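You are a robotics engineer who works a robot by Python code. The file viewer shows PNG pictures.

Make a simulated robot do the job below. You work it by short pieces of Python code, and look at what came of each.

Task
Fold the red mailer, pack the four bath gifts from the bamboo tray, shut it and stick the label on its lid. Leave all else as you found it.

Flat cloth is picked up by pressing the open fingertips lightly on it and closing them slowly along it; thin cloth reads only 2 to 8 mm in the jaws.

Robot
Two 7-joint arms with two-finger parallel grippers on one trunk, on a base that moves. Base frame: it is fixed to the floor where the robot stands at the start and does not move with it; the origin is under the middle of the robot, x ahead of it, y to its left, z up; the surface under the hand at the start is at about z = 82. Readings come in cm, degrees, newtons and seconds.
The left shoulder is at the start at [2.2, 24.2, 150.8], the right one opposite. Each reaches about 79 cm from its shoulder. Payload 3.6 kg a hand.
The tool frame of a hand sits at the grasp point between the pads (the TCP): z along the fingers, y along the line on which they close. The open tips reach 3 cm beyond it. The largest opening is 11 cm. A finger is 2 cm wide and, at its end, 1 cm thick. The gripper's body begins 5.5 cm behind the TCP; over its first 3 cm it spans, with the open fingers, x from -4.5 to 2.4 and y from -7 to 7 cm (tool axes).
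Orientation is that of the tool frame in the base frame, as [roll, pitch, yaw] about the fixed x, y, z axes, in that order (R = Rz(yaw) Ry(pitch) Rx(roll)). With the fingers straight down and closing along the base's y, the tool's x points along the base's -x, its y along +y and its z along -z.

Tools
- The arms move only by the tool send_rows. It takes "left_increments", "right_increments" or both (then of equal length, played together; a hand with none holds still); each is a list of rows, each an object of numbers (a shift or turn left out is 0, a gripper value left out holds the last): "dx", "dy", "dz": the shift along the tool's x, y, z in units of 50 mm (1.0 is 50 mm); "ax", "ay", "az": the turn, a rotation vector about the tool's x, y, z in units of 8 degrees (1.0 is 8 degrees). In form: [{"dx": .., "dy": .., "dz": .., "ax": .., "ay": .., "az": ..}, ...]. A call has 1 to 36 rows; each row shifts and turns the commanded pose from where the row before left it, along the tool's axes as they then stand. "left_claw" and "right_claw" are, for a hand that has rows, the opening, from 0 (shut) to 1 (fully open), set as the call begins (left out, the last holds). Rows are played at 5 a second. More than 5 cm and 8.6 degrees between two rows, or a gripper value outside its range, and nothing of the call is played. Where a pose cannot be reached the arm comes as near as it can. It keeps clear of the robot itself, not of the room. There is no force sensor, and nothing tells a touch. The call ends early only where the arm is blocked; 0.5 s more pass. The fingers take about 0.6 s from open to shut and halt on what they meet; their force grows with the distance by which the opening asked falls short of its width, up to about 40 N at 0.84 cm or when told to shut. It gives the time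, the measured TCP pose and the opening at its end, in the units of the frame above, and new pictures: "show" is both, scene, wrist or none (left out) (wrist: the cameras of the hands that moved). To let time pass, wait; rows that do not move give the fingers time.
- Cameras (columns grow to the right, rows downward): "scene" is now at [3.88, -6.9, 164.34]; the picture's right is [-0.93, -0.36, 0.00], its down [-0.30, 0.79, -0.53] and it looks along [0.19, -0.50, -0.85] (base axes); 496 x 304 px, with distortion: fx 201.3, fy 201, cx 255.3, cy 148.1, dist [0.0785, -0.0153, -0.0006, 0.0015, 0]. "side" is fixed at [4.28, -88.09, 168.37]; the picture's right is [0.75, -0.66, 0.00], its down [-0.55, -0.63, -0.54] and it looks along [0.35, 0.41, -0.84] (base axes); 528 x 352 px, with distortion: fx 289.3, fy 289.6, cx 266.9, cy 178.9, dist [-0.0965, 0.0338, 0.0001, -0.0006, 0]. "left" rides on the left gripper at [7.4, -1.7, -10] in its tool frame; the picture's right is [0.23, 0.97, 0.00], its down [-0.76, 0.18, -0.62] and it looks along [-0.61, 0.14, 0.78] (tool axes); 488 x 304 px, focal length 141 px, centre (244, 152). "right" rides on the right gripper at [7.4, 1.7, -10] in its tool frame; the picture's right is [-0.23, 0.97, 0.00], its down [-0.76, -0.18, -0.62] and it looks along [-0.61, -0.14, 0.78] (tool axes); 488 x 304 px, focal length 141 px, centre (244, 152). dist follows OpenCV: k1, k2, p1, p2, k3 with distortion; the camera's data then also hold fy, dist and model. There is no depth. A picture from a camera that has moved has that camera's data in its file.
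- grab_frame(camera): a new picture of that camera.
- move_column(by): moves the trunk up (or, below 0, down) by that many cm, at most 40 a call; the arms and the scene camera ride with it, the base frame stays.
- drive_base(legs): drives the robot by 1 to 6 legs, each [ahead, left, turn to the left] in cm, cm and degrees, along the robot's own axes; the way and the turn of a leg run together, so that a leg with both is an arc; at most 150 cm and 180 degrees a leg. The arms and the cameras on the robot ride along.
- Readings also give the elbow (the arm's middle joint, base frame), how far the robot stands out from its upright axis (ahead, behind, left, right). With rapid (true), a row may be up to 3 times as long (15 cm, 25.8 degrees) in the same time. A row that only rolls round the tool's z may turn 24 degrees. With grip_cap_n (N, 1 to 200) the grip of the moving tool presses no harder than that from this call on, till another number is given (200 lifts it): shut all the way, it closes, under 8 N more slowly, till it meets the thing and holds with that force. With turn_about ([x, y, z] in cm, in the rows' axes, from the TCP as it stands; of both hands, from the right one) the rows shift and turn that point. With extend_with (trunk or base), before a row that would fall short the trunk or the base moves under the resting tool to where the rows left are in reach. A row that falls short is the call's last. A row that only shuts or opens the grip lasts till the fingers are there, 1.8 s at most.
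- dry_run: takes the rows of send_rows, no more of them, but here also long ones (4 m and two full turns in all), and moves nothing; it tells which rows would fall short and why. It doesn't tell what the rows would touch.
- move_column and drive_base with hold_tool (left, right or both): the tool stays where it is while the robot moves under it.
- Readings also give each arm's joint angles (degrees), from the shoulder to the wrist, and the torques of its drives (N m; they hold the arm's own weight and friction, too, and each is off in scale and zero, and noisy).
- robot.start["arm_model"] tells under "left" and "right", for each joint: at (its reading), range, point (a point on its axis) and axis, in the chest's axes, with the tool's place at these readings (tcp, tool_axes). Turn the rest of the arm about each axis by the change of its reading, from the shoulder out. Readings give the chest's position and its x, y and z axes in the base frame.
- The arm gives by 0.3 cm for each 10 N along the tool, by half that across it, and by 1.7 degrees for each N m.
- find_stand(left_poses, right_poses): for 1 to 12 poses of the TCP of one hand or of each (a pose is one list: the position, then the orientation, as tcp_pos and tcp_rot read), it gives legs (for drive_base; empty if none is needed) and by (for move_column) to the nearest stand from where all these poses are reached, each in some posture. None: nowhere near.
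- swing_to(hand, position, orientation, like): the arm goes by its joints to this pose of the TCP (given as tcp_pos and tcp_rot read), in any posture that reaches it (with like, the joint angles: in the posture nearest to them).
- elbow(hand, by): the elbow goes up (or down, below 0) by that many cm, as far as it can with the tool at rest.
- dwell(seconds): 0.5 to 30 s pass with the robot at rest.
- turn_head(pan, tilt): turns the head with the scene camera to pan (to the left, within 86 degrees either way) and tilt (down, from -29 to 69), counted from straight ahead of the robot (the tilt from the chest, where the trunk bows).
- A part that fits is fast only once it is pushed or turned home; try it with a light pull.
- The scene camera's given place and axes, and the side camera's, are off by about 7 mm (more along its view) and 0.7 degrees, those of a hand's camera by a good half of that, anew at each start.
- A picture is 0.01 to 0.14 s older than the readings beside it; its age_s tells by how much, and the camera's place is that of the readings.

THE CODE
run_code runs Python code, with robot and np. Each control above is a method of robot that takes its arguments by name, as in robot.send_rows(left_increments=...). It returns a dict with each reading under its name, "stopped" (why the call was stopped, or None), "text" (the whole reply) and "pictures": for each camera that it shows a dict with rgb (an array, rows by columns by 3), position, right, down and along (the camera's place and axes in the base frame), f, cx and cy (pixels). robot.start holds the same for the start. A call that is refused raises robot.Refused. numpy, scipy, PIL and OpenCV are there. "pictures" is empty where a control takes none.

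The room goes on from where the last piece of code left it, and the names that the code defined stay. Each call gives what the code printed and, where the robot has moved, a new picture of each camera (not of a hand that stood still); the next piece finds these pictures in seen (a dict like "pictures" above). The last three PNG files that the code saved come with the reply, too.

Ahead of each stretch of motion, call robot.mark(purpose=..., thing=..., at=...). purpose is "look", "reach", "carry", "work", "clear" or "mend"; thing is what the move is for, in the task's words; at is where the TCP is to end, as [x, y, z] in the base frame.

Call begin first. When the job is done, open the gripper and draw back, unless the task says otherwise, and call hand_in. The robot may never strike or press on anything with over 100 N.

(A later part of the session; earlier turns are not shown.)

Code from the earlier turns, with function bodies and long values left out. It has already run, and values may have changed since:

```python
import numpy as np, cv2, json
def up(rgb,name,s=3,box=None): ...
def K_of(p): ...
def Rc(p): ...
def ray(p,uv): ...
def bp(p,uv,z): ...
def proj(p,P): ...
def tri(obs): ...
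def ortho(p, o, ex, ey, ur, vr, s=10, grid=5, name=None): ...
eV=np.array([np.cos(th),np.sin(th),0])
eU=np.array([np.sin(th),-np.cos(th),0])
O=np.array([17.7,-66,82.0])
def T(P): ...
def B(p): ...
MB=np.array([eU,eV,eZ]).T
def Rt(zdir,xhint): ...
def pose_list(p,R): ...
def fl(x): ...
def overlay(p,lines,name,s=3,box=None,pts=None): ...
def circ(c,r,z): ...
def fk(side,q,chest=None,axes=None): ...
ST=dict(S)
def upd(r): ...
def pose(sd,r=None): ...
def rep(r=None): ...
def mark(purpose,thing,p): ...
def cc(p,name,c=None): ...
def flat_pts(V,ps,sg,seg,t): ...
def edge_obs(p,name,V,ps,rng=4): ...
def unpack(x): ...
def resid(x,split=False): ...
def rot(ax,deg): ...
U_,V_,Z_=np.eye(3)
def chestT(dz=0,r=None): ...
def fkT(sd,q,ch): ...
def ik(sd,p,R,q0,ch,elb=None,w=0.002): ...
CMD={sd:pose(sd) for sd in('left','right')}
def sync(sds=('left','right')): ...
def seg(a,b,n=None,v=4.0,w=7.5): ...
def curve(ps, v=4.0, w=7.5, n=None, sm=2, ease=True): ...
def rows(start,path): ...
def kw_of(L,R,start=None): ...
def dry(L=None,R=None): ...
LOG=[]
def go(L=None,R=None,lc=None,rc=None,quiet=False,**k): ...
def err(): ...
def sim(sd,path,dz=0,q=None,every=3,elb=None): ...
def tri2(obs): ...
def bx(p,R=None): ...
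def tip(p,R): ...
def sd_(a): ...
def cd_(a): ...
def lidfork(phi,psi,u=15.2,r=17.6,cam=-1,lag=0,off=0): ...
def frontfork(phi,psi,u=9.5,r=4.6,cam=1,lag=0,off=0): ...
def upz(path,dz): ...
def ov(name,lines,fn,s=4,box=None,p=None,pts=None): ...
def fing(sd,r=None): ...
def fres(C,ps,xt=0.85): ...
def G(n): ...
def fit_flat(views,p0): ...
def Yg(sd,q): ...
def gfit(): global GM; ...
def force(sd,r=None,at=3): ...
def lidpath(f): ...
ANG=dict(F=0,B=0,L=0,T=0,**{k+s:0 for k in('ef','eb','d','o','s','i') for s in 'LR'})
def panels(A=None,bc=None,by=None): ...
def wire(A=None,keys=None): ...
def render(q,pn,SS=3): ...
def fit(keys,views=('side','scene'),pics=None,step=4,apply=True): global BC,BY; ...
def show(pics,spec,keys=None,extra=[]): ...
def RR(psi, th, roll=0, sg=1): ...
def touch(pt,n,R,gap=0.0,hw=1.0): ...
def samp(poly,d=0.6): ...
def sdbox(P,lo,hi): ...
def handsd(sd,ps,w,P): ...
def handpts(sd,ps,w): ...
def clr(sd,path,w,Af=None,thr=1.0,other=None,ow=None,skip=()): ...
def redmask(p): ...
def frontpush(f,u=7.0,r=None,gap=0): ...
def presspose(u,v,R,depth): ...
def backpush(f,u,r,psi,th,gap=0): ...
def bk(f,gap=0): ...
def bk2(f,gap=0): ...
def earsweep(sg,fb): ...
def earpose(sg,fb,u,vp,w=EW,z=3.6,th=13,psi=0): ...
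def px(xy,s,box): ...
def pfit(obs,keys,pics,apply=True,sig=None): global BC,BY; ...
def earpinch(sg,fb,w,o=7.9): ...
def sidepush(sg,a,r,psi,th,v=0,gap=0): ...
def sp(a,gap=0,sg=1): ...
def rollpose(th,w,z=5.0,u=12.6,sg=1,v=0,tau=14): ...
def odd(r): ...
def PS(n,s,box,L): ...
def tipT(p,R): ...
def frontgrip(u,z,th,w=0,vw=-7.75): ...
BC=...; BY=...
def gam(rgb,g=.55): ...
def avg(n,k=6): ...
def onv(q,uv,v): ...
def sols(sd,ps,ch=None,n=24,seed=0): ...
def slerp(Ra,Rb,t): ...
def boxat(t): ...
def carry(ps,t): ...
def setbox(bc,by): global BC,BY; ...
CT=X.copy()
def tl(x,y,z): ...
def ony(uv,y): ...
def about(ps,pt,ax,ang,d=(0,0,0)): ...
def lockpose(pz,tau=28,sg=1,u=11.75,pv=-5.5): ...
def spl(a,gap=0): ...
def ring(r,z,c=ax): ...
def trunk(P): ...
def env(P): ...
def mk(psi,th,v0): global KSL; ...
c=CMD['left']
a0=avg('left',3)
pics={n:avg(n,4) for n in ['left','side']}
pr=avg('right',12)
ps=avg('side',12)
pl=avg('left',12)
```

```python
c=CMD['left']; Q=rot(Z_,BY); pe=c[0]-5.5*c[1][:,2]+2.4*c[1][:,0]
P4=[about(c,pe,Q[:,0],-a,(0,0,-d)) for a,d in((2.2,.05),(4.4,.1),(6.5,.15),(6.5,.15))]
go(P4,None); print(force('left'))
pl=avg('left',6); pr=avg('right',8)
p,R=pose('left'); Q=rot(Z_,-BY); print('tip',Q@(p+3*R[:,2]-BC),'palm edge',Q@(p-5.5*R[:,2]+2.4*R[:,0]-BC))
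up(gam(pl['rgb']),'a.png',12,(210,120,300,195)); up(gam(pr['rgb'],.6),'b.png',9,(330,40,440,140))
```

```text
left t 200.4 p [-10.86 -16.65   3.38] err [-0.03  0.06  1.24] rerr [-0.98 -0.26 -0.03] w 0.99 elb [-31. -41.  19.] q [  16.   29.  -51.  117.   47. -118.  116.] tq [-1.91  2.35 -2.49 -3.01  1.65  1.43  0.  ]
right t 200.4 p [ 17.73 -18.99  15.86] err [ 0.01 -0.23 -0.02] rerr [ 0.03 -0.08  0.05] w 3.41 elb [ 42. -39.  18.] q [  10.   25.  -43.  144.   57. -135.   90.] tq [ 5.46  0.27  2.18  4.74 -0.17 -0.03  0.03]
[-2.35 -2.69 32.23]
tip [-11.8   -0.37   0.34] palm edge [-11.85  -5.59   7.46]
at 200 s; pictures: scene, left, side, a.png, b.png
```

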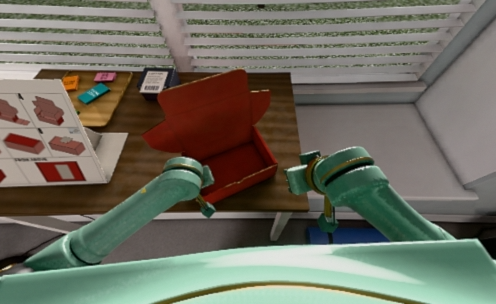

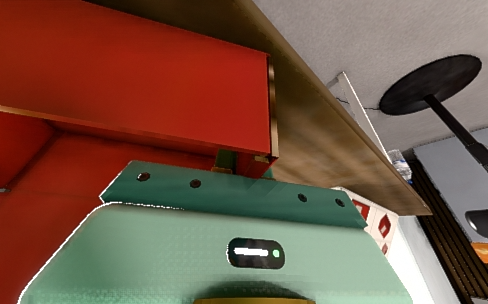

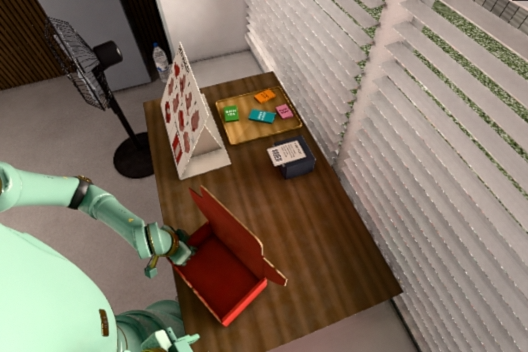

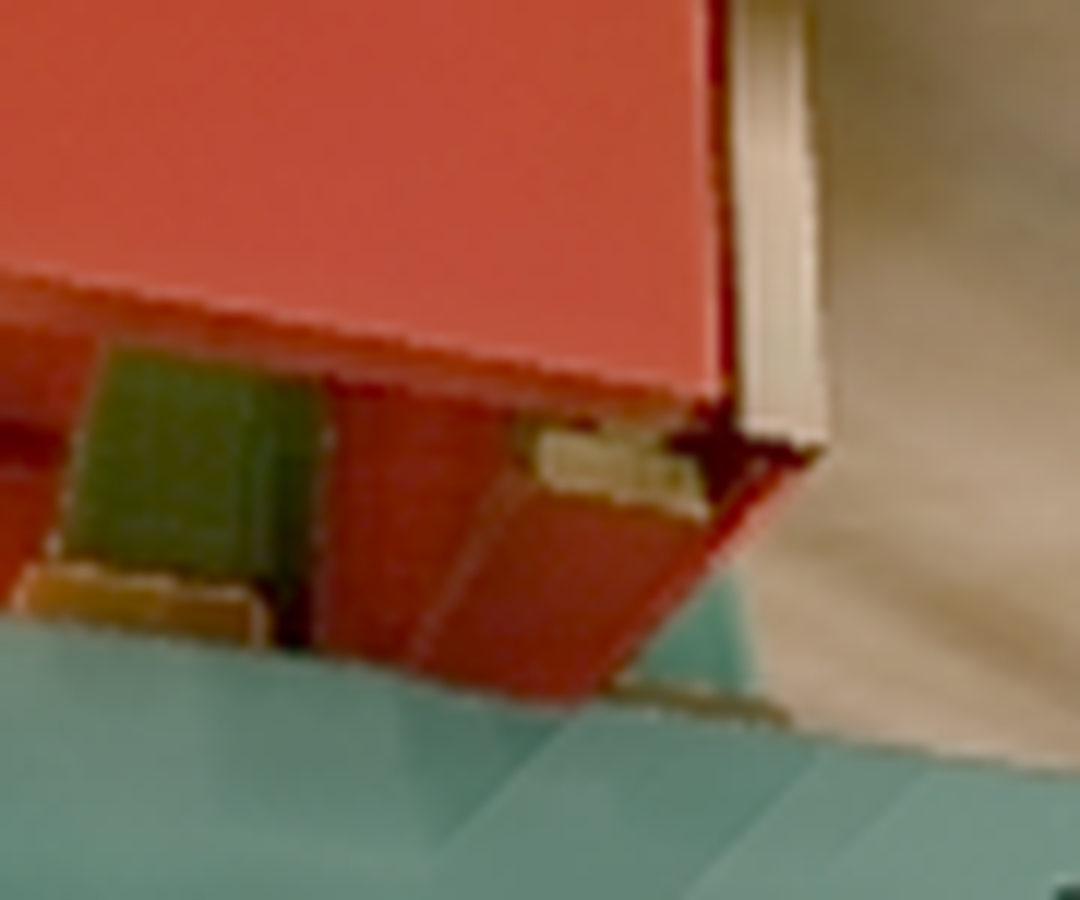

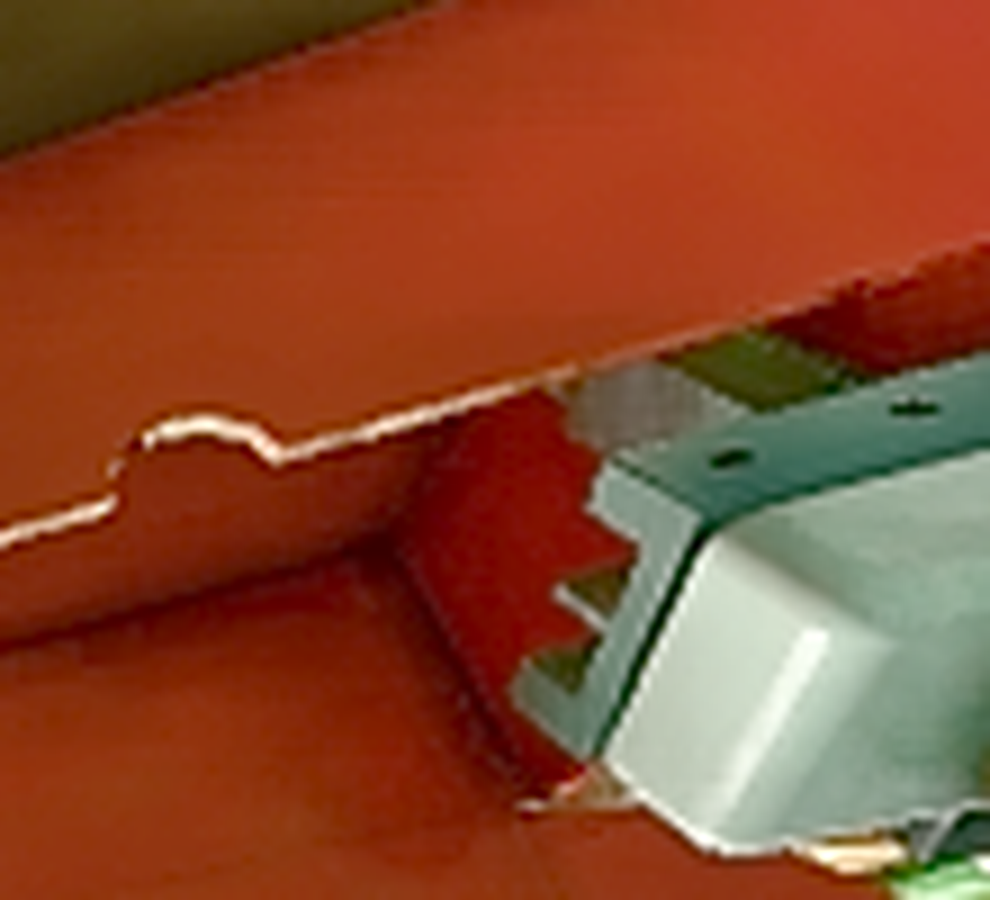

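```python
ANG.update(oL=90,sL=90,iL=90)
ps=avg('side',12); pc=avg('scene',12); pics={'side':ps,'scene':pc}
ortho(cc(ps,'side'),O+[0,0,2.0],eU,eV,(-76,-20),(0,42),18,5,'a.png')
ortho(cc(pc,'scene'),O+[0,0,2.0],eU,eV,(-76,-20),(0,42),18,5,'b.png')
up(ps['rgb'],'c.png',11,(210,78,320,185))
print({k:robot.start[k] for k in robot.start if 'chest' in k or 'trunk' in k or 'robot x' in k})
print(sorted(set((round(r['chest position'][2]),round(np.degrees(np.arcsin(-r['chest axes'][0][2])),0),round(np.linalg.norm(np.array(r['chest position'][:2])-r['robot x, y, heading'][:2]),0)) for r in LOG)))
print(robot.start['text'][:1500])
```

```text
{'trunk travel left (down, up)': [-62.1, 14.2], 'robot x, y, heading': [0.24, -0.12, -0.0], 'chest position': [0.21, 0.03, 150.88], 'chest axes': [[1.0, 0.0, -0.005], [0.0, 1.0, 0.0002], [0.005, -0.0002, 1.0]]}
[(121, np.float64(7.0), np.float64(4.0)), (122, np.float64(7.0), np.float64(4.0)), (128, np.float64(4.0), np.float64(2.0)), (128, np.float64(4.0), np.float64(3.0)), (129, np.float64(4.0), np.float64(2.0)), (146, np.float64(1.0), np.float64(0.0))]
time_s: 0.0
left_tcp_pos: [28.36, -2.45, 101.96]
left_tcp_rot: [180.0, -0.1, 180.0]
left_gripper_width: 10.98
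left_joint angles: [10.7, -4.2, -49.7, 86.3, 45.4, -118.7, 90.3]
left_joint torques: [6.83, -6.27, 1.0, 5.87, 0.15, 0.03, 0.01]
left_elbow: [9.32, 19.42, 120.82]
right_tcp_pos: [2.91, -59.73, 100.72]
right_tcp_rot: [-180.0, 0.1, -180.0]
right_gripper_width: 11.0
right_joint angles: [-43.7, 25.7, 45.6, 88.0, 73.7, -87.3, -17.9]
right_joint torques: [-3.83, 7.93, 5.71, 3.27, 0.05, -0.03, -0.02]
right_elbow: [-15.09, -39.69, 129.62]
trunk travel left (down, up): [-62.1, 14.2]
robot x, y, heading: [0.24, -0.12, -0.0]
stands out: [33.7, 28.4, 30.3, 66.8]
chest position: [0.21, 0.03, 150.88]
chest axes: [[1.0, 0.0, -0.005], [0.0, 1.0, 0.0002], [0.005, -0.0002, 1.0]]
head pan, tilt: [-69.0, 57.8]
at 200 s; pictures: a.png, b.png, c.png
```

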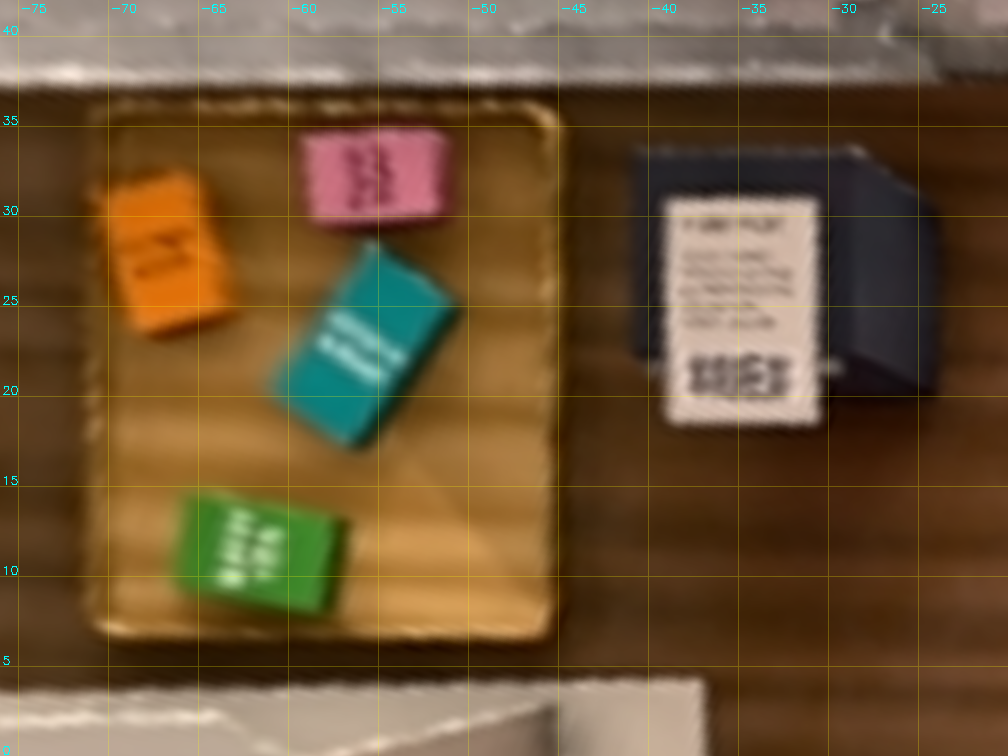

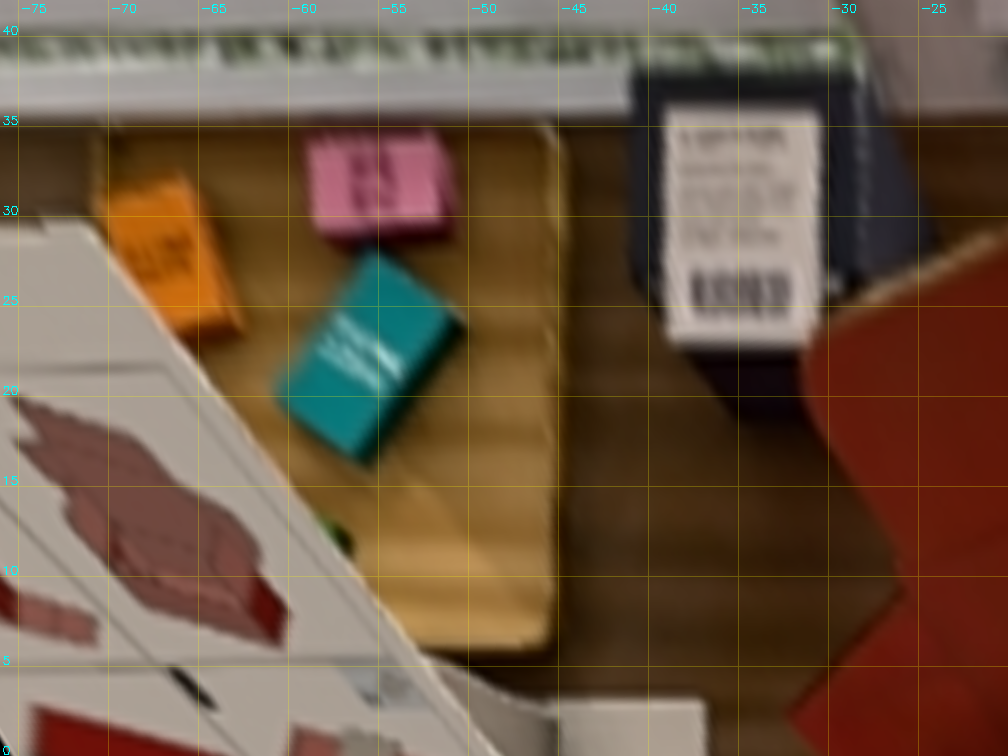

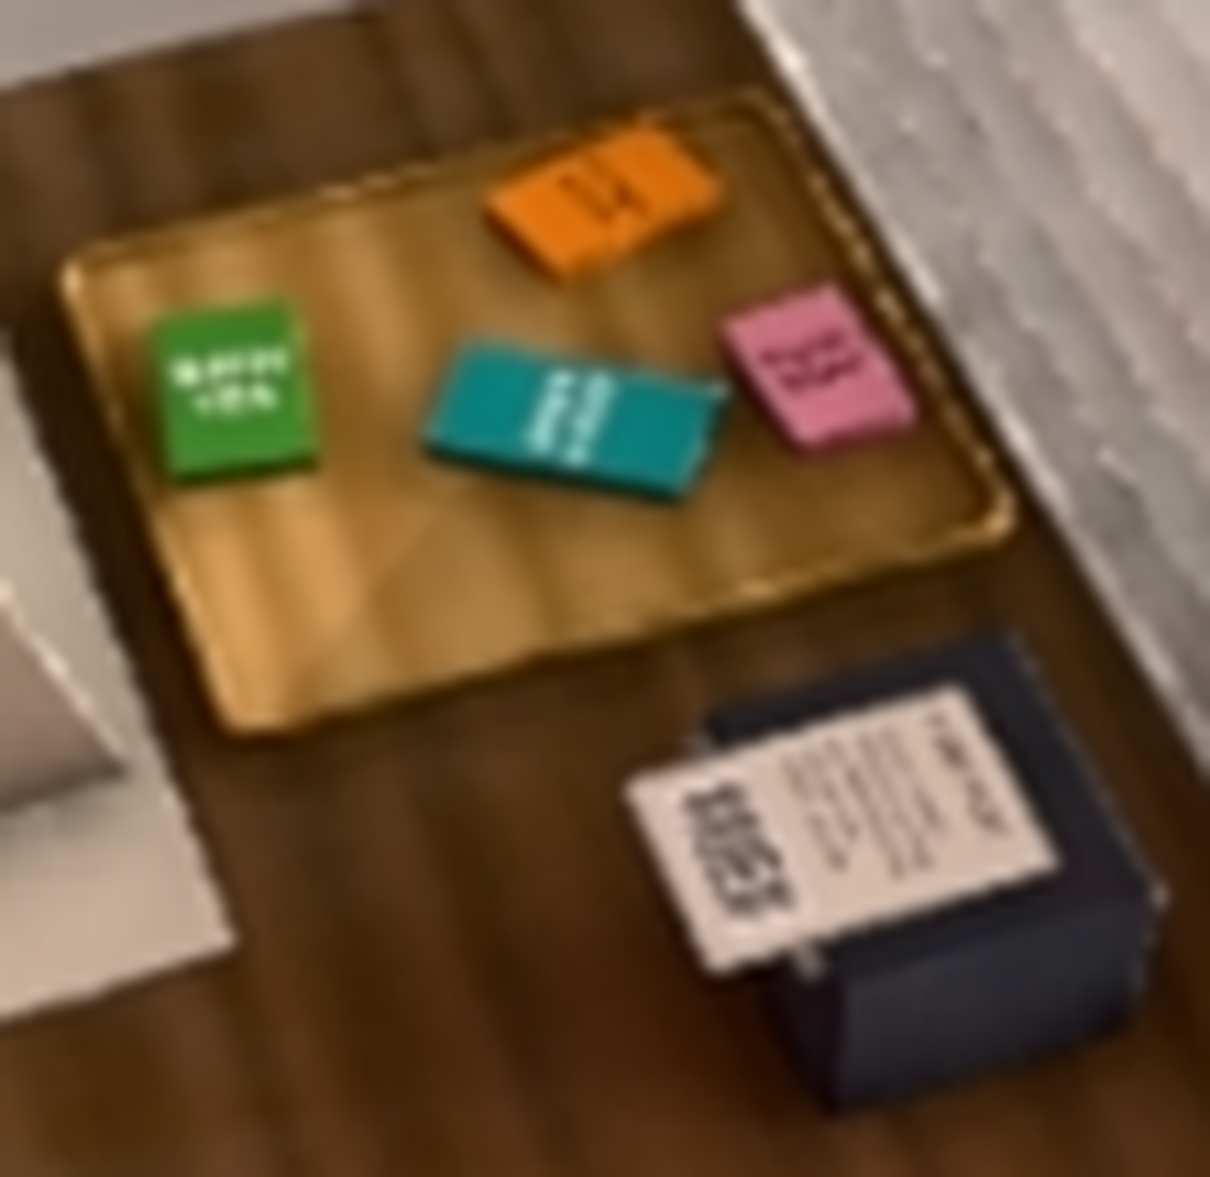

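```python
def camfrom(sd,ps):
    ref=G(sd); p0,R0=pose(sd); q=dict(ref); M=MB@ps[1]@(MB@R0).T
    q['position']=B(ps[0])+M@(np.array(ref['position'])-B(p0))
    for k in('right','down','along'): q[k]=M@np.array(ref[k])
    return cc(q,sd)
r=[r for r in LOG if abs(r['time_s']-155.8)<.05][0]; q=camfrom('left',pose('left',r))
for nm,uv in(('white leg',(410,187)),('white leg2',(395,270)),('bed edge',(345,110)),('bed edge2',(430,165)),('dresser',(305,85)),('suitcase',(245,108))): print(nm,np.round(T(bp(q,np.array(uv,float),0))))
GIFT=dict(green=([-61.9,11.4],-9.5,8.3,5.45),teal=([-55.9,22.9],55.4,9.8,5.5),orange=([-67.0,27.9],103,8.0,5.1),pink=([-55.3,32.2],2,7.3,4.95))
def HR(cam,lean):
    # hand pointing down, camera toward azimuth cam, wrist leaning toward the camera side
    d=np.array([cd_(cam),sd_(cam),0]); return Rt(-cd_(lean)*Z_-sd_(lean)*d,d)
def chestat(u,v,h,z=46.4,off=2.4,bow=4.2):
    Rz=rot(Z_,90+h); return np.array([u,v,z])+off*Rz[:,0],Rz@rot(V_,bow)
print(chestat(7.59,-50.36,3.7),chestT())
def obst(P):
    a=np.array([-14.6,0.]); b=CT[1:]; L=np.linalg.norm(b-a); e1=(b-a)/L; e2=np.array([e1[1],-e1[0]])
    Pc=np.c_[P[:,0],(P[:,1:]-a)@e1,(P[:,1:]-a)@e2]
    a2=np.array([4.4,0.]); b2=np.array([-2.6,21.]); L2=np.linalg.norm(b2-a2); f1=(b2-a2)/L2; f2=np.array([f1[1],-f1[0]])
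    Ps=np.c_[P[:,0],(P[:,1:]-a2)@f1,(P[:,1:]-a2)@f2]
    return dict(card=np.minimum(np.minimum(sdbox(Pc,[-80.5,0,-.3],[-37.8,L+.3,.4]),sdbox(P,[-80,-14.6,0],[-37.8,4.6,.4])),sdbox(Ps,[-74,0,-.3],[-44,L2,.3])),
      disp=sdbox(P,[-37,16,0],[-24,32,9.3]),blind=39-P[:,1],table=sdbox(P,[-83,-23.2,-2.6],[22.9,38.2,-.02]))
def armclr(pts,lid=None):
    o={}
    for a,b,r in((1,3,5.5),(3,3,5.8),(3,5,4.4),(5,5,5.8)):
        P=pts[a]+np.linspace(0,1,12)[:,None]*(pts[b]-pts[a])
        d=obst(P)
        if lid is not None: d['box']=np.linalg.norm(P[:,None]-lid[None],axis=2).min(1)
        for k,v in d.items(): o[k]=min(o.get(k,99),v.min()-r)
    return o
def lidpts(): return np.concatenate([samp(q)[::3] for k,q in panels().items() if k in('L','T','dL','dR','F','B','oL','oR')])
def sim2(sd,path,ch,q,w=9.5,every=0,thr=4,elb=None):
    lid=lidpts(); worst={}; qs=[]
    for i,ps in enumerate(path):
        q,e,pts=ik(sd,np.array(ps[0],float),ps[1],q,ch,elb); qs.append(q)
        o=armclr(pts,lid); H=handpts(sd,ps,w)
        for k,v in obst(H).items():
            if k!='table': o['h'+k]=v.min()
        o['hbox']=min(v.min() for v in handsd(sd,ps,w,lid).values()); o['-e']=-e; o['j4']=min(144-q[3],q[3]-2)
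        for k,v in o.items():
            if v<worst.get(k,(999,))[0]: worst[k]=(round(float(v),1),i)
        if every and(i%every==0 or i==len(path)-1): print(' ',i,np.round(ps[0]),'q',np.round(q),'e %.1f'%e,'elb',np.round(pts[3]),'wr',np.round(pts[5]))
    print('  worst',worst); return q
```

```text
white leg [[  68. -215.  -82.]]
white leg2 [[  -7. -150.  -82.]]
bed edge [[ 192. -185.  -82.]]
bed edge2 [[ 112. -278.  -82.]]
dresser [[ 240. -125.  -82.]]
suitcase [[125. -31. -82.]]
(array([  7.44, -47.97,  46.4 ]), array([[-0.06, -1.  , -0.  ],
       [ 1.  , -0.06,  0.07],
       [-0.07,  0.  ,  1.  ]])) (array([  7.38, -47.98,  46.42]), array([[-0.06, -1.  , -0.  ],
       [ 1.  , -0.06,  0.07],
       [-0.07,  0.  ,  1.  ]]))
at 200 s; pictures: none, as the robot has not moved
```

```python
BCnow,BYnow=BC.copy(),BY
BCp,BYp=np.array([-6,-9,BC[2]]),-40.
setbox(BCp,BYp)
# name: camera azimuth at pick, lean, slot (u',v'), camera azimuth in box frame, grip width
PLAN=dict(green=(260.5,-5,(5.0,-2.5),270,8.3),teal=(235.4,0,(-4.8,-2.4),180,5.5),orange=(193,12,(4.9,3.8),270,8.0),pink=(272,18,(-4.9,3.8),270,7.3))
def pickpose(n,dz=0):
    cam,lean,_,_,_=PLAN[n]; R=HR(cam,lean); c=GIFT[n][0]
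    return tipT([c[0],c[1],.75+abs(sd_(lean))+dz],R)
def placepose(n,dz=0):
    _,lean,sl,cb,_=PLAN[n]; R=HR(cb+BY,lean); c=bx([sl[0],sl[1],0])
    return tipT([c[0],c[1],.23+.25+abs(sd_(lean))+.1+dz],R)
def transit(a,b,rev=False):
    # a on the tray side, b on the box side
    Ra,Rb=a[1],b[1]
    return [a,(a[0]+[0,0,7],Ra),(np.array([-46,max(15.,a[0][1]*.5+7),17.]),slerp(Ra,Rb,.25)),(np.array([-26.,9,17.]),slerp(Ra,Rb,.6)),(np.array([-19.,-8,17]),slerp(Ra,Rb,.9)),(b[0]+[-1,-1,12],Rb),b]
def cycle(ch,q,every=0):
    last=tip([-11.8,0,12],HR(270,21))
    for n in('green','teal','orange','pink'):
        a=pickpose(n); b=placepose(n)
        print(n); q=sim2('left',curve(transit(a,last)[::-1],v=5,w=8),ch,q,every=every)
        q=sim2('left',curve(transit(a,b),v=5,w=8),ch,q,every=every); last=b
    return q
ch=chestat(-45,-40,-75)
st=tip([-11.8,0,12],HR(270,21))
for q,pts in sols('left',st,ch,n=14): print(np.round(q),np.round(pts[3]))
q0,e,pts=ik('left',st[0],st[1],[60,60,-90,100,0,-70,100],ch,elb=44); print(np.round(q0),e,np.round(pts))
cycle(ch,q0)
setbox(BCnow,BYnow)
```

```text
[  12.  -23.   16.  129.   18. -133.   51.] [-38. -25.  18.]
[-56. 147.  19. 129.  67. -56. 156.] [-27.   7.  57.]
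[  9.  15.  -7. 129. 113. 157. 156.] [-44.  -7.  16.]
[  19.   43.  -30.  129.   80. -138.  130.] [-44.   6.  24.]
[  75.   62.  -98.  129. -164.  100. -102.] [-38.  14.  40.]
[  12.  -23.   16.  129.   18. -133.   51.] [-38. -25.  18.]
[  12.  -23.   16.  129.   18. -133.   51.] [-38. -25.  18.]
[  12.  -23.   16.  129.   18. -133.   51.] [-38. -25.  18.]
[  75.   62.  -98.  129. -164.  100. -102.] [-38.  14.  40.]
[  12.  -23.   16.  129.   18. -133.   51.] [-38. -25.  18.]
[  10.  -18.   13.  129.   24. -137.   58.] [-39. -23.  17.]
[  15.   37.  -23.  129.  144.  145. -167.] [-44.   4.  22.]
[  75.   62.  -98.  129. -164.  100. -102.] [-38.  14.  40.]
[  90.   60. -115.  129.   77.  -93.  142.] 0.001022767433117034 [[-45. -22.  46.]
 [-47. -15.  46.]
 [-45.  -6.  46.]
 [-36.  14.  44.]
 [-30.   8.  40.]
 [-20.  -7.  33.]
 [-19.  -6.  28.]]
green
  worst {'card': (2.5, 16), 'disp': (21.3, 9), 'blind': (17.4, 5), 'table': (17.0, 16), 'box': (11.2, 0), 'hcard': (0.5, 8), 'hdisp': (5.0, 8), 'hblind': (19.2, 12), 'hbox': (6.4, 4), '-e': (-0.0, 16), 'j4': (4.6, 2)}
  worst {'card': (3.8, 0), 'disp': (20.9, 6), 'blind': (17.4, 10), 'table': (16.8, 18), 'box': (2.6, 18), 'hcard': (2.6, 2), 'hdisp': (5.1, 7), 'hblind': (17.9, 4), 'hbox': (1.0, 18), '-e': (-0.0, 18), 'j4': (17.3, 11)}
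teal
  worst {'card': (8.0, 17), 'disp': (17.4, 17), 'blind': (10.3, 17), 'table': (17.0, 17), 'box': (2.9, 0), 'hcard': (2.9, 10), 'hdisp': (4.6, 12), 'hblind': (10.4, 17), 'hbox': (1.0, 0), '-e': (-0.0, 17), 'j4': (16.6, 6)}
  worst {'card': (7.9, 16), 'disp': (18.9, 0), 'blind': (10.3, 0), 'table': (16.8, 16), 'box': (4.4, 16), 'hcard': (3.8, 9), 'hdisp': (4.7, 7), 'hblind': (10.4, 0), 'hbox': (-0.7, 16), '-e': (-0.0, 16), 'j4': (14.2, 11)}
orange
  worst {'card': (2.5, 18), 'disp': (20.8, 9), 'blind': (6.3, 17), 'table': (16.7, 18), 'box': (4.7, 0), 'hcard': (4.6, 5), 'hdisp': (4.7, 8), 'hblind': (4.5, 17), 'hbox': (-0.6, 0), '-e': (-0.0, 18), 'j4': (12.9, 4)}
  worst {'card': (4.1, 0), 'disp': (20.8, 8), 'blind': (6.3, 0), 'table': (16.5, 20), 'box': (2.8, 20), 'hcard': (0.5, 10), 'hdisp': (4.6, 9), 'hblind': (4.5, 0), 'hbox': (1.1, 20), '-e': (-0.0, 20), 'j4': (7.2, 12)}
pink
  worst {'card': (6.5, 18), 'disp': (16.3, 18), 'blind': (7.8, 18), 'table': (16.2, 18), 'box': (3.0, 0), 'hcard': (2.0, 11), 'hdisp': (4.1, 13), 'hblind': (5.1, 18), 'hbox': (1.1, 0), '-e': (-0.0, 18), 'j4': (7.7, 7)}
  worst {'card': (5.7, 8), 'disp': (17.7, 0), 'blind': (7.8, 0), 'table': (16.0, 17), 'box': (5.0, 17), 'hcard': (1.5, 7), 'hdisp': (4.2, 4), 'hblind': (5.1, 0), 'hbox': (1.0, 16), '-e': (-0.0, 17), 'j4': (4.9, 11)}
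at 200 s; pictures: none, as the robot has not moved
```

```python
def transit(a,b):
    Ra,Rb=a[1],b[1]
    return [a,(a[0]+[0,1 if a[0][1]<15 else 0,8],Ra),(np.array([-47,max(19.,a[0][1]*.5+9),18.]),slerp(Ra,Rb,.25)),(np.array([-27.,15,19.]),slerp(Ra,Rb,.55)),(np.array([-19.,-5,18]),slerp(Ra,Rb,.88)),(b[0]+[-1,-1,12],Rb),b]
setbox(BCp,BYp)
for (u,v,h,z,el) in((-46,-40,-75,46.4,48),(-46,-39,-80,51,50)):
    ch=chestat(u,v,h,z,2.4 if z<48 else 1.8,4.2 if z<48 else 3.3); print('STAND',u,v,h,z,el)
    q0,e,pts=ik('left',st[0],st[1],[90,60,-115,129,77,-93,142],ch,elb=el); print(np.round(q0),np.round(pts[[1,3]]))
    cycle(ch,q0,every=0)
setbox(BCnow,BYnow)
# the turn of the box by the left hand, from here
BC1,BY1,BC2,BY2=BCnow,BYnow,BCp,BYp
c=CMD['left']; lup=(c[0]+[0,0,1.25],c[1]); sm=(1-np.cos(np.linspace(0,np.pi,14)[1:]))/2
PT=[lup]+[carry(lup,t) for t in sm]
sim('left',PT,every=3); dry(PT)
```

```text
STAND -46 -40 -75 46.4 48
[ 104.   53. -131.  127.   76.  -82.  144.] [[-48. -15.  46.]
 [-34.  13.  48.]]
green
  worst {'card': (2.1, 16), 'disp': (22.4, 16), 'blind': (15.8, 11), 'table': (17.0, 16), 'box': (11.3, 0), 'hcard': (2.4, 16), 'hdisp': (5.8, 10), 'hblind': (16.0, 11), 'hbox': (4.6, 5), '-e': (-0.0, 16), 'j4': (7.1, 2)}
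  worst {'card': (3.8, 0), 'disp': (22.3, 6), 'blind': (13.8, 5), 'table': (16.8, 19), 'box': (2.6, 19), 'hcard': (3.4, 0), 'hdisp': (5.6, 5), 'hblind': (14.1, 5), 'hbox': (1.0, 19), '-e': (-0.0, 19), 'j4': (21.9, 12)}
teal
  worst {'card': (7.7, 18), 'disp': (17.4, 18), 'blind': (10.3, 18), 'table': (17.0, 18), 'box': (2.8, 0), 'hcard': (6.7, 10), 'hdisp': (5.7, 13), 'hblind': (10.4, 18), 'hbox': (1.0, 0), '-e': (-0.0, 18), 'j4': (21.4, 6)}
  worst {'card': (7.6, 16), 'disp': (18.9, 0), 'blind': (10.3, 0), 'table': (16.8, 16), 'box': (4.4, 16), 'hcard': (6.1, 10), 'hdisp': (6.2, 5), 'hblind': (10.4, 0), 'hbox': (-0.7, 16), '-e': (-0.0, 16), 'j4': (18.2, 11)}
orange
  worst {'card': (2.1, 18), 'disp': (22.4, 9), 'blind': (6.3, 17), 'table': (16.7, 18), 'box': (4.7, 0), 'hcard': (6.4, 5), 'hdisp': (6.3, 9), 'hblind': (4.5, 17), 'hbox': (-0.6, 0), '-e': (-0.0, 18), 'j4': (16.9, 4)}
  worst {'card': (3.7, 0), 'disp': (22.1, 8), 'blind': (6.3, 0), 'table': (16.5, 20), 'box': (2.8, 20), 'hcard': (3.0, 10), 'hdisp': (6.0, 7), 'hblind': (4.5, 0), 'hbox': (1.1, 20), '-e': (-0.0, 20), 'j4': (11.2, 12)}
pink
  worst {'card': (6.3, 18), 'disp': (16.3, 18), 'blind': (7.8, 18), 'table': (16.2, 18), 'box': (3.0, 0), 'hcard': (4.6, 10), 'hdisp': (5.4, 13), 'hblind': (5.1, 18), 'hbox': (1.1, 0), '-e': (-0.0, 18), 'j4': (11.5, 7)}
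  worst {'card': (7.2, 0), 'disp': (17.7, 0), 'blind': (7.8, 0), 'table': (16.0, 17), 'box': (5.0, 17), 'hcard': (4.2, 7), 'hdisp': (5.5, 4), 'hblind': (5.1, 0), 'hbox': (1.0, 16), '-e': (-0.0, 17), 'j4': (8.6, 11)}
STAND -46 -39 -80 51 50
[  96.   55. -133.  125.   67.  -80.  150.] [[-46. -15.  51.]
 [-32.  13.  50.]]
green
  worst {'card': (4.1, 16), 'disp': (22.4, 16), 'blind': (15.8, 11), 'table': (17.0, 16), 'box': (11.3, 0), 'hcard': (2.4, 16), 'hdisp': (5.8, 10), 'hblind': (16.0, 11), 'hbox': (4.6, 5), '-e': (-0.0, 16), 'j4': (6.5, 2)}
  worst {'card': (5.6, 0), 'disp': (22.3, 6), 'blind': (13.8, 5), 'table': (16.8, 19), 'box': (2.6, 19), 'hcard': (3.4, 0), 'hdisp': (5.6, 5), 'hblind': (14.1, 5), 'hbox': (1.0, 19), '-e': (-0.0, 19), 'j4': (21.6, 12)}
teal
  worst {'card': (10.2, 18), 'disp': (17.4, 18), 'blind': (10.3, 18), 'table': (17.0, 18), 'box': (2.8, 0), 'hcard': (6.7, 10), 'hdisp': (5.7, 13), 'hblind': (10.4, 18), 'hbox': (1.0, 0), '-e': (-0.0, 18), 'j4': (21.1, 6)}
  worst {'card': (11.4, 0), 'disp': (18.9, 0), 'blind': (10.3, 0), 'table': (16.8, 16), 'box': (4.4, 16), 'hcard': (6.1, 10), 'hdisp': (6.2, 5), 'hblind': (10.4, 0), 'hbox': (-0.7, 16), '-e': (-0.0, 16), 'j4': (18.0, 11)}
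orange
  worst {'card': (5.2, 18), 'disp': (22.4, 9), 'blind': (6.3, 17), 'table': (16.7, 18), 'box': (4.7, 0), 'hcard': (6.4, 5), 'hdisp': (6.3, 9), 'hblind': (4.5, 17), 'hbox': (-0.6, 0), '-e': (-0.0, 18), 'j4': (16.9, 4)}
  worst {'card': (6.9, 0), 'disp': (22.1, 8), 'blind': (6.3, 0), 'table': (16.5, 20), 'box': (2.8, 20), 'hcard': (3.0, 10), 'hdisp': (6.0, 7), 'hblind': (4.5, 0), 'hbox': (1.1, 20), '-e': (-0.0, 20), 'j4': (11.5, 12)}
pink
  worst {'card': (9.6, 18), 'disp': (16.3, 18), 'blind': (7.8, 18), 'table': (16.2, 18), 'box': (3.0, 0), 'hcard': (4.6, 10), 'hdisp': (5.4, 13), 'hblind': (5.1, 18), 'hbox': (1.1, 0), '-e': (-0.0, 18), 'j4': (11.8, 7)}
  worst {'card': (8.8, 8), 'disp': (17.7, 0), 'blind': (7.8, 0), 'table': (16.0, 17), 'box': (5.0, 17), 'hcard': (4.2, 7), 'hdisp': (5.5, 4), 'hblind': (5.1, 0), 'hbox': (1.0, 16), '-e': (-0.0, 17), 'j4': (9.4, 11)}
0 [-10.8 -16.7   3.4] q [  16.   29.  -52.  117.   45. -117.  116.] e 0.00 elb [-30. -41.  19.] wr [ -8. -23.  21.]
3 [-12.3 -15.1   3.4] q [  19.   34.  -53.  116.   46. -108.  105.] e 0.00 elb [-33. -40.  20.] wr [-10. -22.  21.]
6 [-15.  -10.5   3.4] q [ 27.  41. -54. 110.  52. -89.  74.] e 0.00 elb [-36. -38.  24.] wr [-15. -17.  21.]
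9 [-16.2  -5.5   3.4] q [ 35.  41. -56.  98.  63. -76.  38.] e 0.00 elb [-36. -35.  26.] wr [-19. -12.  21.]
12 [-16.   -2.7   3.4] q [ 40.  39. -56.  89.  72. -73.  16.] e 0.00 elb [-35. -32.  26.] wr [-21.  -8.  21.]
13 [-16.   -2.5   3.4] q [ 40.  38. -56.  88.  73. -73.  15.] e 0.00 elb [-35. -32.  26.] wr [-21.  -8.  21.]
dry: every row is in reach
at 200 s; pictures: scene, side
```

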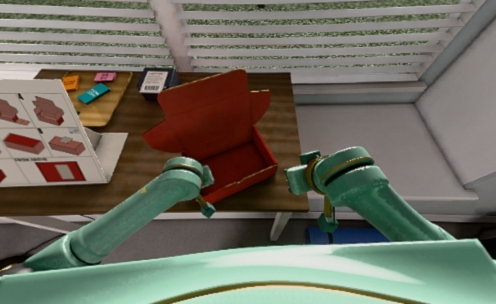

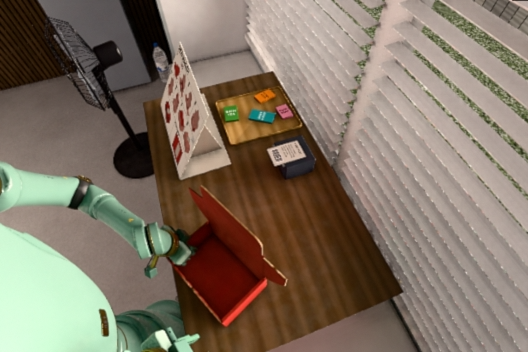

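```python
r0=CMD['right']; rt=(np.array([24,-27,9.]),r0[1])
PRr=curve([r0,rt],n=7); PRr+=[rt]*(len(PT)-len(PRr))
ts=[0]+list(sm)
for i in range(0,len(PT),2):
    setbox(*boxat(ts[i])); clr('right',[PRr[i]],3.4,thr=4,other=[PT[i]]); clr('left',[PT[i]],1,thr=4,skip=('oL','sL','iL','efL','ebL','F','base','B'),other=[PRr[i]])
setbox(BC1,BY1)
if dry(PT,PRr):
    mark('carry','red mailer (turn it toward the packing stand)',PT[-1][0])
    go(PT,PRr,lc=.6/11); setbox(BC2,BY2)
    pics={n:avg(n,3) for n in ['side','scene']}
    fit(['u','v','yaw','B'],('side','scene'),pics)
    show(pics,[('scene',5,(110,50,350,260)),('side',5,(150,150,340,340))])
```

```text
0 [-10.8 -16.7   3.4] table 0.3
0 [-11.5 -16.    3.4] table 0.3
0 [-13.2 -13.8   3.4] table 0.3
0 [-15.  -10.5   3.4] table 0.3
0 [-16.   -7.    3.4] table 0.3
0 [-16.2  -4.2   3.4] table 0.3
0 [-16.   -2.7   3.4] table 0.3
dry: right hand would fall short: row 1, 2, 3, 4, 5, 6, 7 (row 1: joint 4 at its end (1 is at the shoulder); short by 0.7 cm and 0.0 degrees; the last pose is in reach with the trunk moved by 5.0 cm; with extend_with the robot looks for a place from which the rows are in reach)
at 200 s; pictures: scene, side
```

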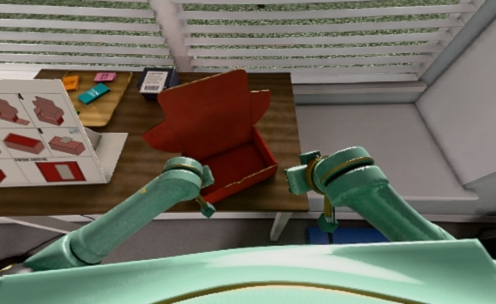

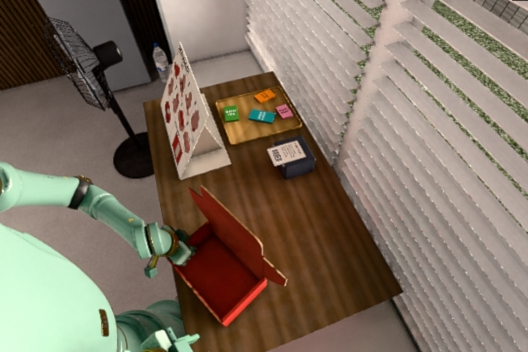

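```python
def arc(p0,h0,p1,h1):
    th=np.radians(h1-h0); d=rot(Z_,-(90+h0))[:2,:2]@(np.array(p1,float)-p0)
    V=lambda a: np.eye(2) if abs(a)<1e-6 else np.array([[np.sin(a),-(1-np.cos(a))],[1-np.cos(a),np.sin(a)]])/a
    al=np.linalg.solve(V(th),d)
    return [float(al[0]),float(al[1]),float(h1-h0)],lambda t:(np.array(p0)+rot(Z_,90+h0)[:2,:2]@V(th*t)@al*t,h0+(h1-h0)*t)
def stand(): return T(list(ST['robot x, y, heading'][:2])+[82])[:2],ST['robot x, y, heading'][2]+21
p0,h0=stand(); leg,f=arc(p0,h0,[-46,-40],-80); print(p0,h0,leg,[np.round(f(t)[0]) for t in(.25,.5,.75,1)])
def ride(ps,t,dz=0):
    p,h=f(t); Qd=rot(Z_,h-h0); return (np.r_[p,dz]+Qd@(ps[0]-np.r_[p0,0]),Qd@ps[1])
for rt in(r0,(np.array([20.5,-23.5,10.]),r0[1])):
    PRr=curve([r0,rt],n=5) if rt is not r0 else [r0]; PRr+=[rt]*(len(PT)-len(PRr))
    print('turn')
    for i in range(len(PT)):
        setbox(*boxat(ts[i])); clr('right',[PRr[i]],3.4,thr=4,other=[PT[i]])
    print('drive'); clr('right',[ride(rt,t,5.5) for t in np.linspace(0,1,21)],3.4,thr=4,other=[st])
    setbox(BC1,BY1); dry(PT,PRr)
```

```text
[  7.59 -50.36] 3.6999999999999993 [-27.320847412262438, 53.149031418070095, -83.7] [array([ -6., -56.]), array([-21., -55.]), array([-35., -50.]), array([-46., -40.])]
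turn
0 [ 17.7 -18.8  15.9] fing/dR 3.7
0 [ 17.7 -18.8  15.9] fing/dR 3.5
drive
0 [ 17.7 -18.8  21.4] fing/dR 3.3
1 [ 17.4 -21.   21.4] trunk 3.2
2 [ 16.9 -23.3  21.4] trunk 0.5
3 [ 16.2 -25.4  21.4] trunk -2.2
4 [ 15.4 -27.6  21.4] trunk -4.8
5 [ 14.4 -29.6  21.4] trunk -7.3
6 [ 13.3 -31.6  21.4] trunk -9.7
7 [ 12.  -33.5  21.4] trunk -11.6
8 [ 10.6 -35.4  21.4] trunk -12.9
9 [  9.1 -37.1  21.4] trunk -14.0
10 [  7.4 -38.6  21.4] trunk -13.5
11 [  5.7 -40.1  21.4] trunk -13.5
12 [  3.8 -41.4  21.4] trunk -13.0
13 [  1.9 -42.6  21.4] trunk -11.8
14 [ -0.2 -43.7  21.4] trunk -10.8
15 [ -2.3 -44.5  21.4] trunk -8.8
16 [ -4.4 -45.3  21.4] trunk -6.3
17 [ -6.7 -45.9  21.4] trunk -3.7
18 [ -8.9 -46.3  21.4] trunk -1.0
19 [-11.2 -46.5  21.4] trunk 1.3
20 [-13.5 -46.6  21.4] trunk 3.6
dry: every row is in reach
turn
drive
1 [ 19.8 -26.   15.5] trunk 1.1
2 [ 18.9 -28.3  15.5] trunk -1.9
3 [ 17.9 -30.7  15.5] trunk -4.8
4 [ 16.7 -32.9  15.5] trunk -7.8
5 [ 15.3 -35.1  15.5] trunk -10.8
6 [ 13.8 -37.1  15.5] trunk -13.7
7 [ 12.1 -39.   15.5] trunk -14.4
8 [ 10.3 -40.8  15.5] trunk -14.4
9 [  8.4 -42.5  15.5] trunk -13.9
10 [  6.4 -44.   15.5] trunk -14.2
11 [  4.2 -45.4  15.5] trunk -13.3
12 [  2.  -46.6  15.5] trunk -14.1
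13 [ -0.4 -47.6  15.5] trunk -11.1
14 [ -2.8 -48.5  15.5] trunk -8.1
15 [ -5.2 -49.2  15.5] trunk -5.1
16 [ -7.7 -49.7  15.5] trunk -2.2
17 [-10.3 -50.   15.5] trunk 0.5
18 [-12.8 -50.2  15.5] trunk 3.2
dry: right hand would fall short: row 2 (row 2: joint 4 at its end (1 is at the shoulder); short by 1.0 cm and 0.0 degrees; another posture of the arm reaches the last pose; with extend_with the robot looks for a place from which the rows are in reach)
at 200 s; pictures: scene, side
```

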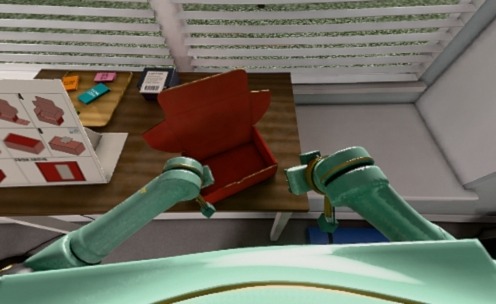

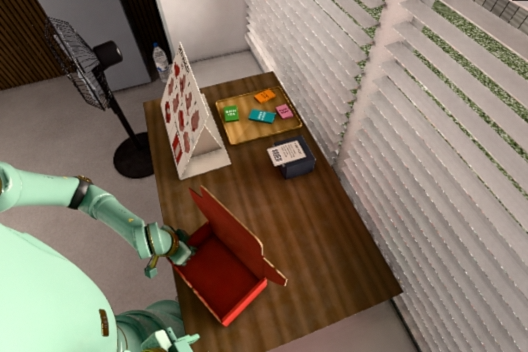

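```python
mark('carry','red mailer (turn it toward the packing stand)',PT[-1][0])
go(PT,None,lc=.6/11); setbox(BC2,BY2)
pics={n:avg(n,3) for n in ['side','scene']}
fit(['u','v','yaw','B'],('side','scene'),pics)
show(pics,[('scene',5,(110,50,350,260)),('side',5,(150,150,340,340))])
```

```text
left t 203.5 p [-16.02  -2.63   3.45] err [-0.03 -0.08  0.06] rerr [-0.69  0.58  0.02] w 0.94 elb [-36. -32.  27.] q [ 42.  39. -58.  89.  74. -73.  16.] tq [ 9.75  3.18  5.36  3.13 -0.09  0.74 -0.16]
right t 203.5 p [ 17.85 -18.78  15.82] err [ 0.13 -0.03 -0.06] rerr [-0.17 -0.14  0.05] w 3.41 elb [ 42. -39.  18.] q [  10.   25.  -43.  144.   57. -135.   90.] tq [ 5.52  0.86  2.37  4.59 -0.21  0.07 -0.03]
fit {'u': (-6.06, 0.1), 'v': (-8.99, 0.1), 'yaw': (-40.05, 0.2), 'B': (88.02, 0.1)}
at 204 s; pictures: scene, left, side, a.png, b.png
```

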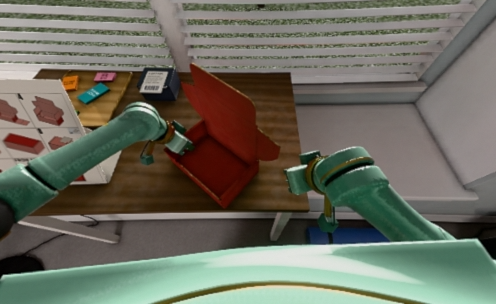

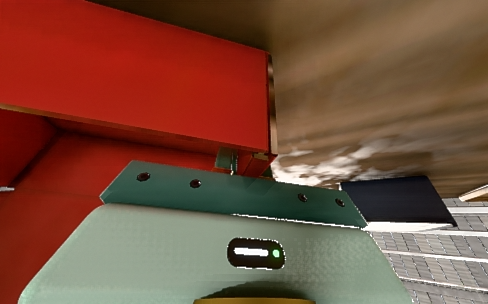

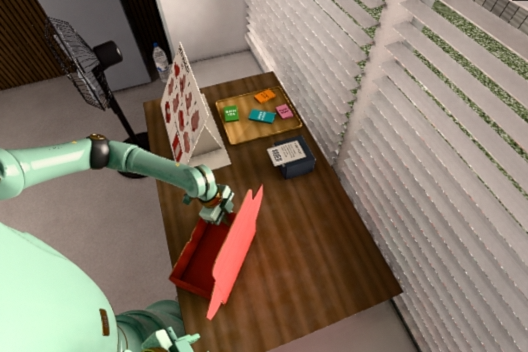

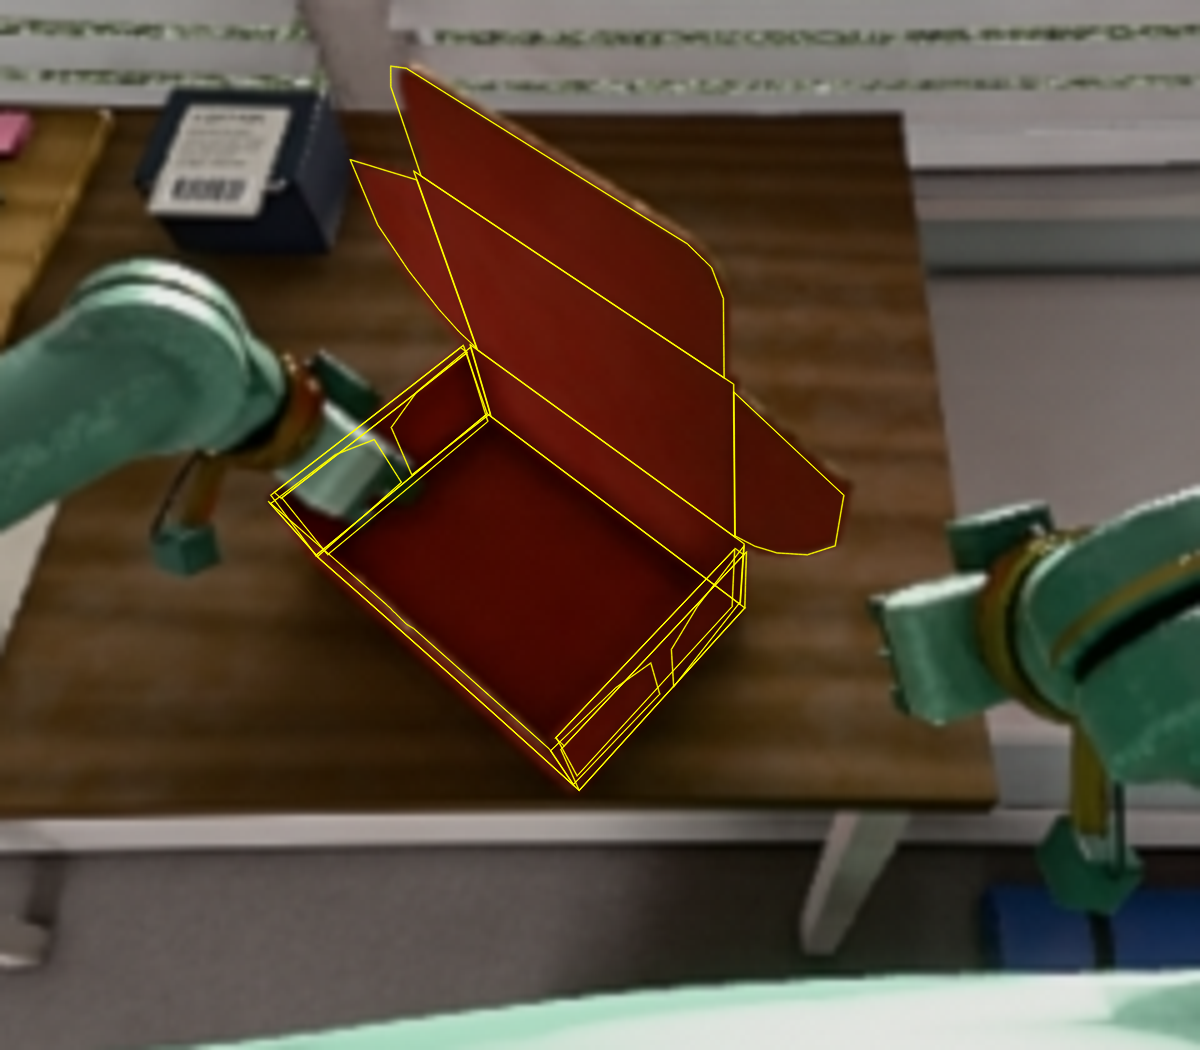

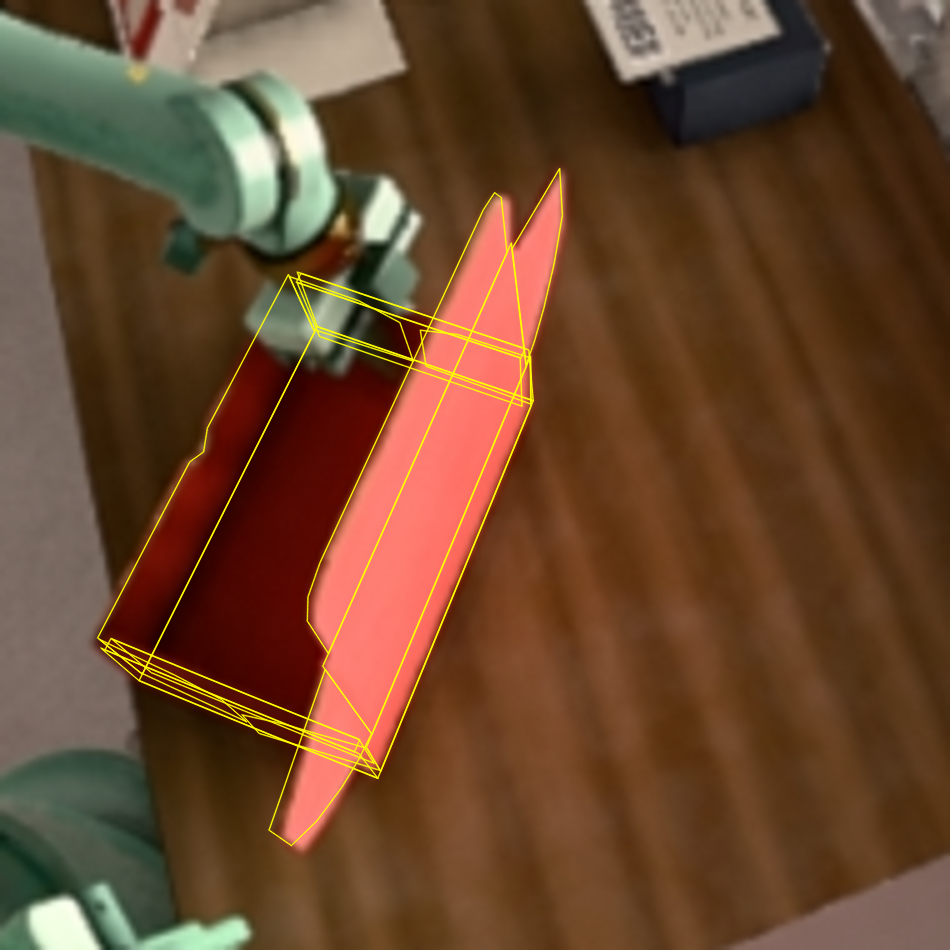

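```python
c=CMD['left']; PU=[c]+curve([c,(c[0]+[0,0,7.5],c[1])],n=3)
mark('clear','left side wall of the red mailer',PU[-1][0])
go(PU,None,lc=10.3/11,quiet=True)
pl=avg('left',4); ps=avg('side',4)
mark('reach','green bath gift',CMD['left'][0]+[0,0,5.5])
r=upd(robot.move_column(by=5.5)); odd(r); sync()
r=upd(robot.elbow(hand='left',by=17)); odd(r); sync(); rep()
up(gam(pl['rgb']),'a.png',3,(60,0,400,200)); up(gam(ps['rgb']),'b.png',6,(170,170,300,320))
```

```text
[] None
[] None
t 208.7 stopped None robot [  7.59 -50.36] -17.3 chest z 133.88
left [-16.04  -2.47  16.32] z [ 0.24  0.27 -0.93] x [-0.61 -0.71 -0.36] w 10.34 elb [-36.12 -23.75  52.43] q [98.5, 38.0, -133.6, 95.8, 91.8, -33.6, 25.9]
right [ 17.84 -18.75  21.4 ] z [-0.13  0.45 -0.88] x [ 0.25 -0.84 -0.47] w 3.41 elb [ 30.94 -47.89  20.51] q [-7.0, 1.3, -25.8, 142.1, 40.1, -132.9, 56.4]
at 209 s; pictures: scene, right, left, side, a.png, b.png
```

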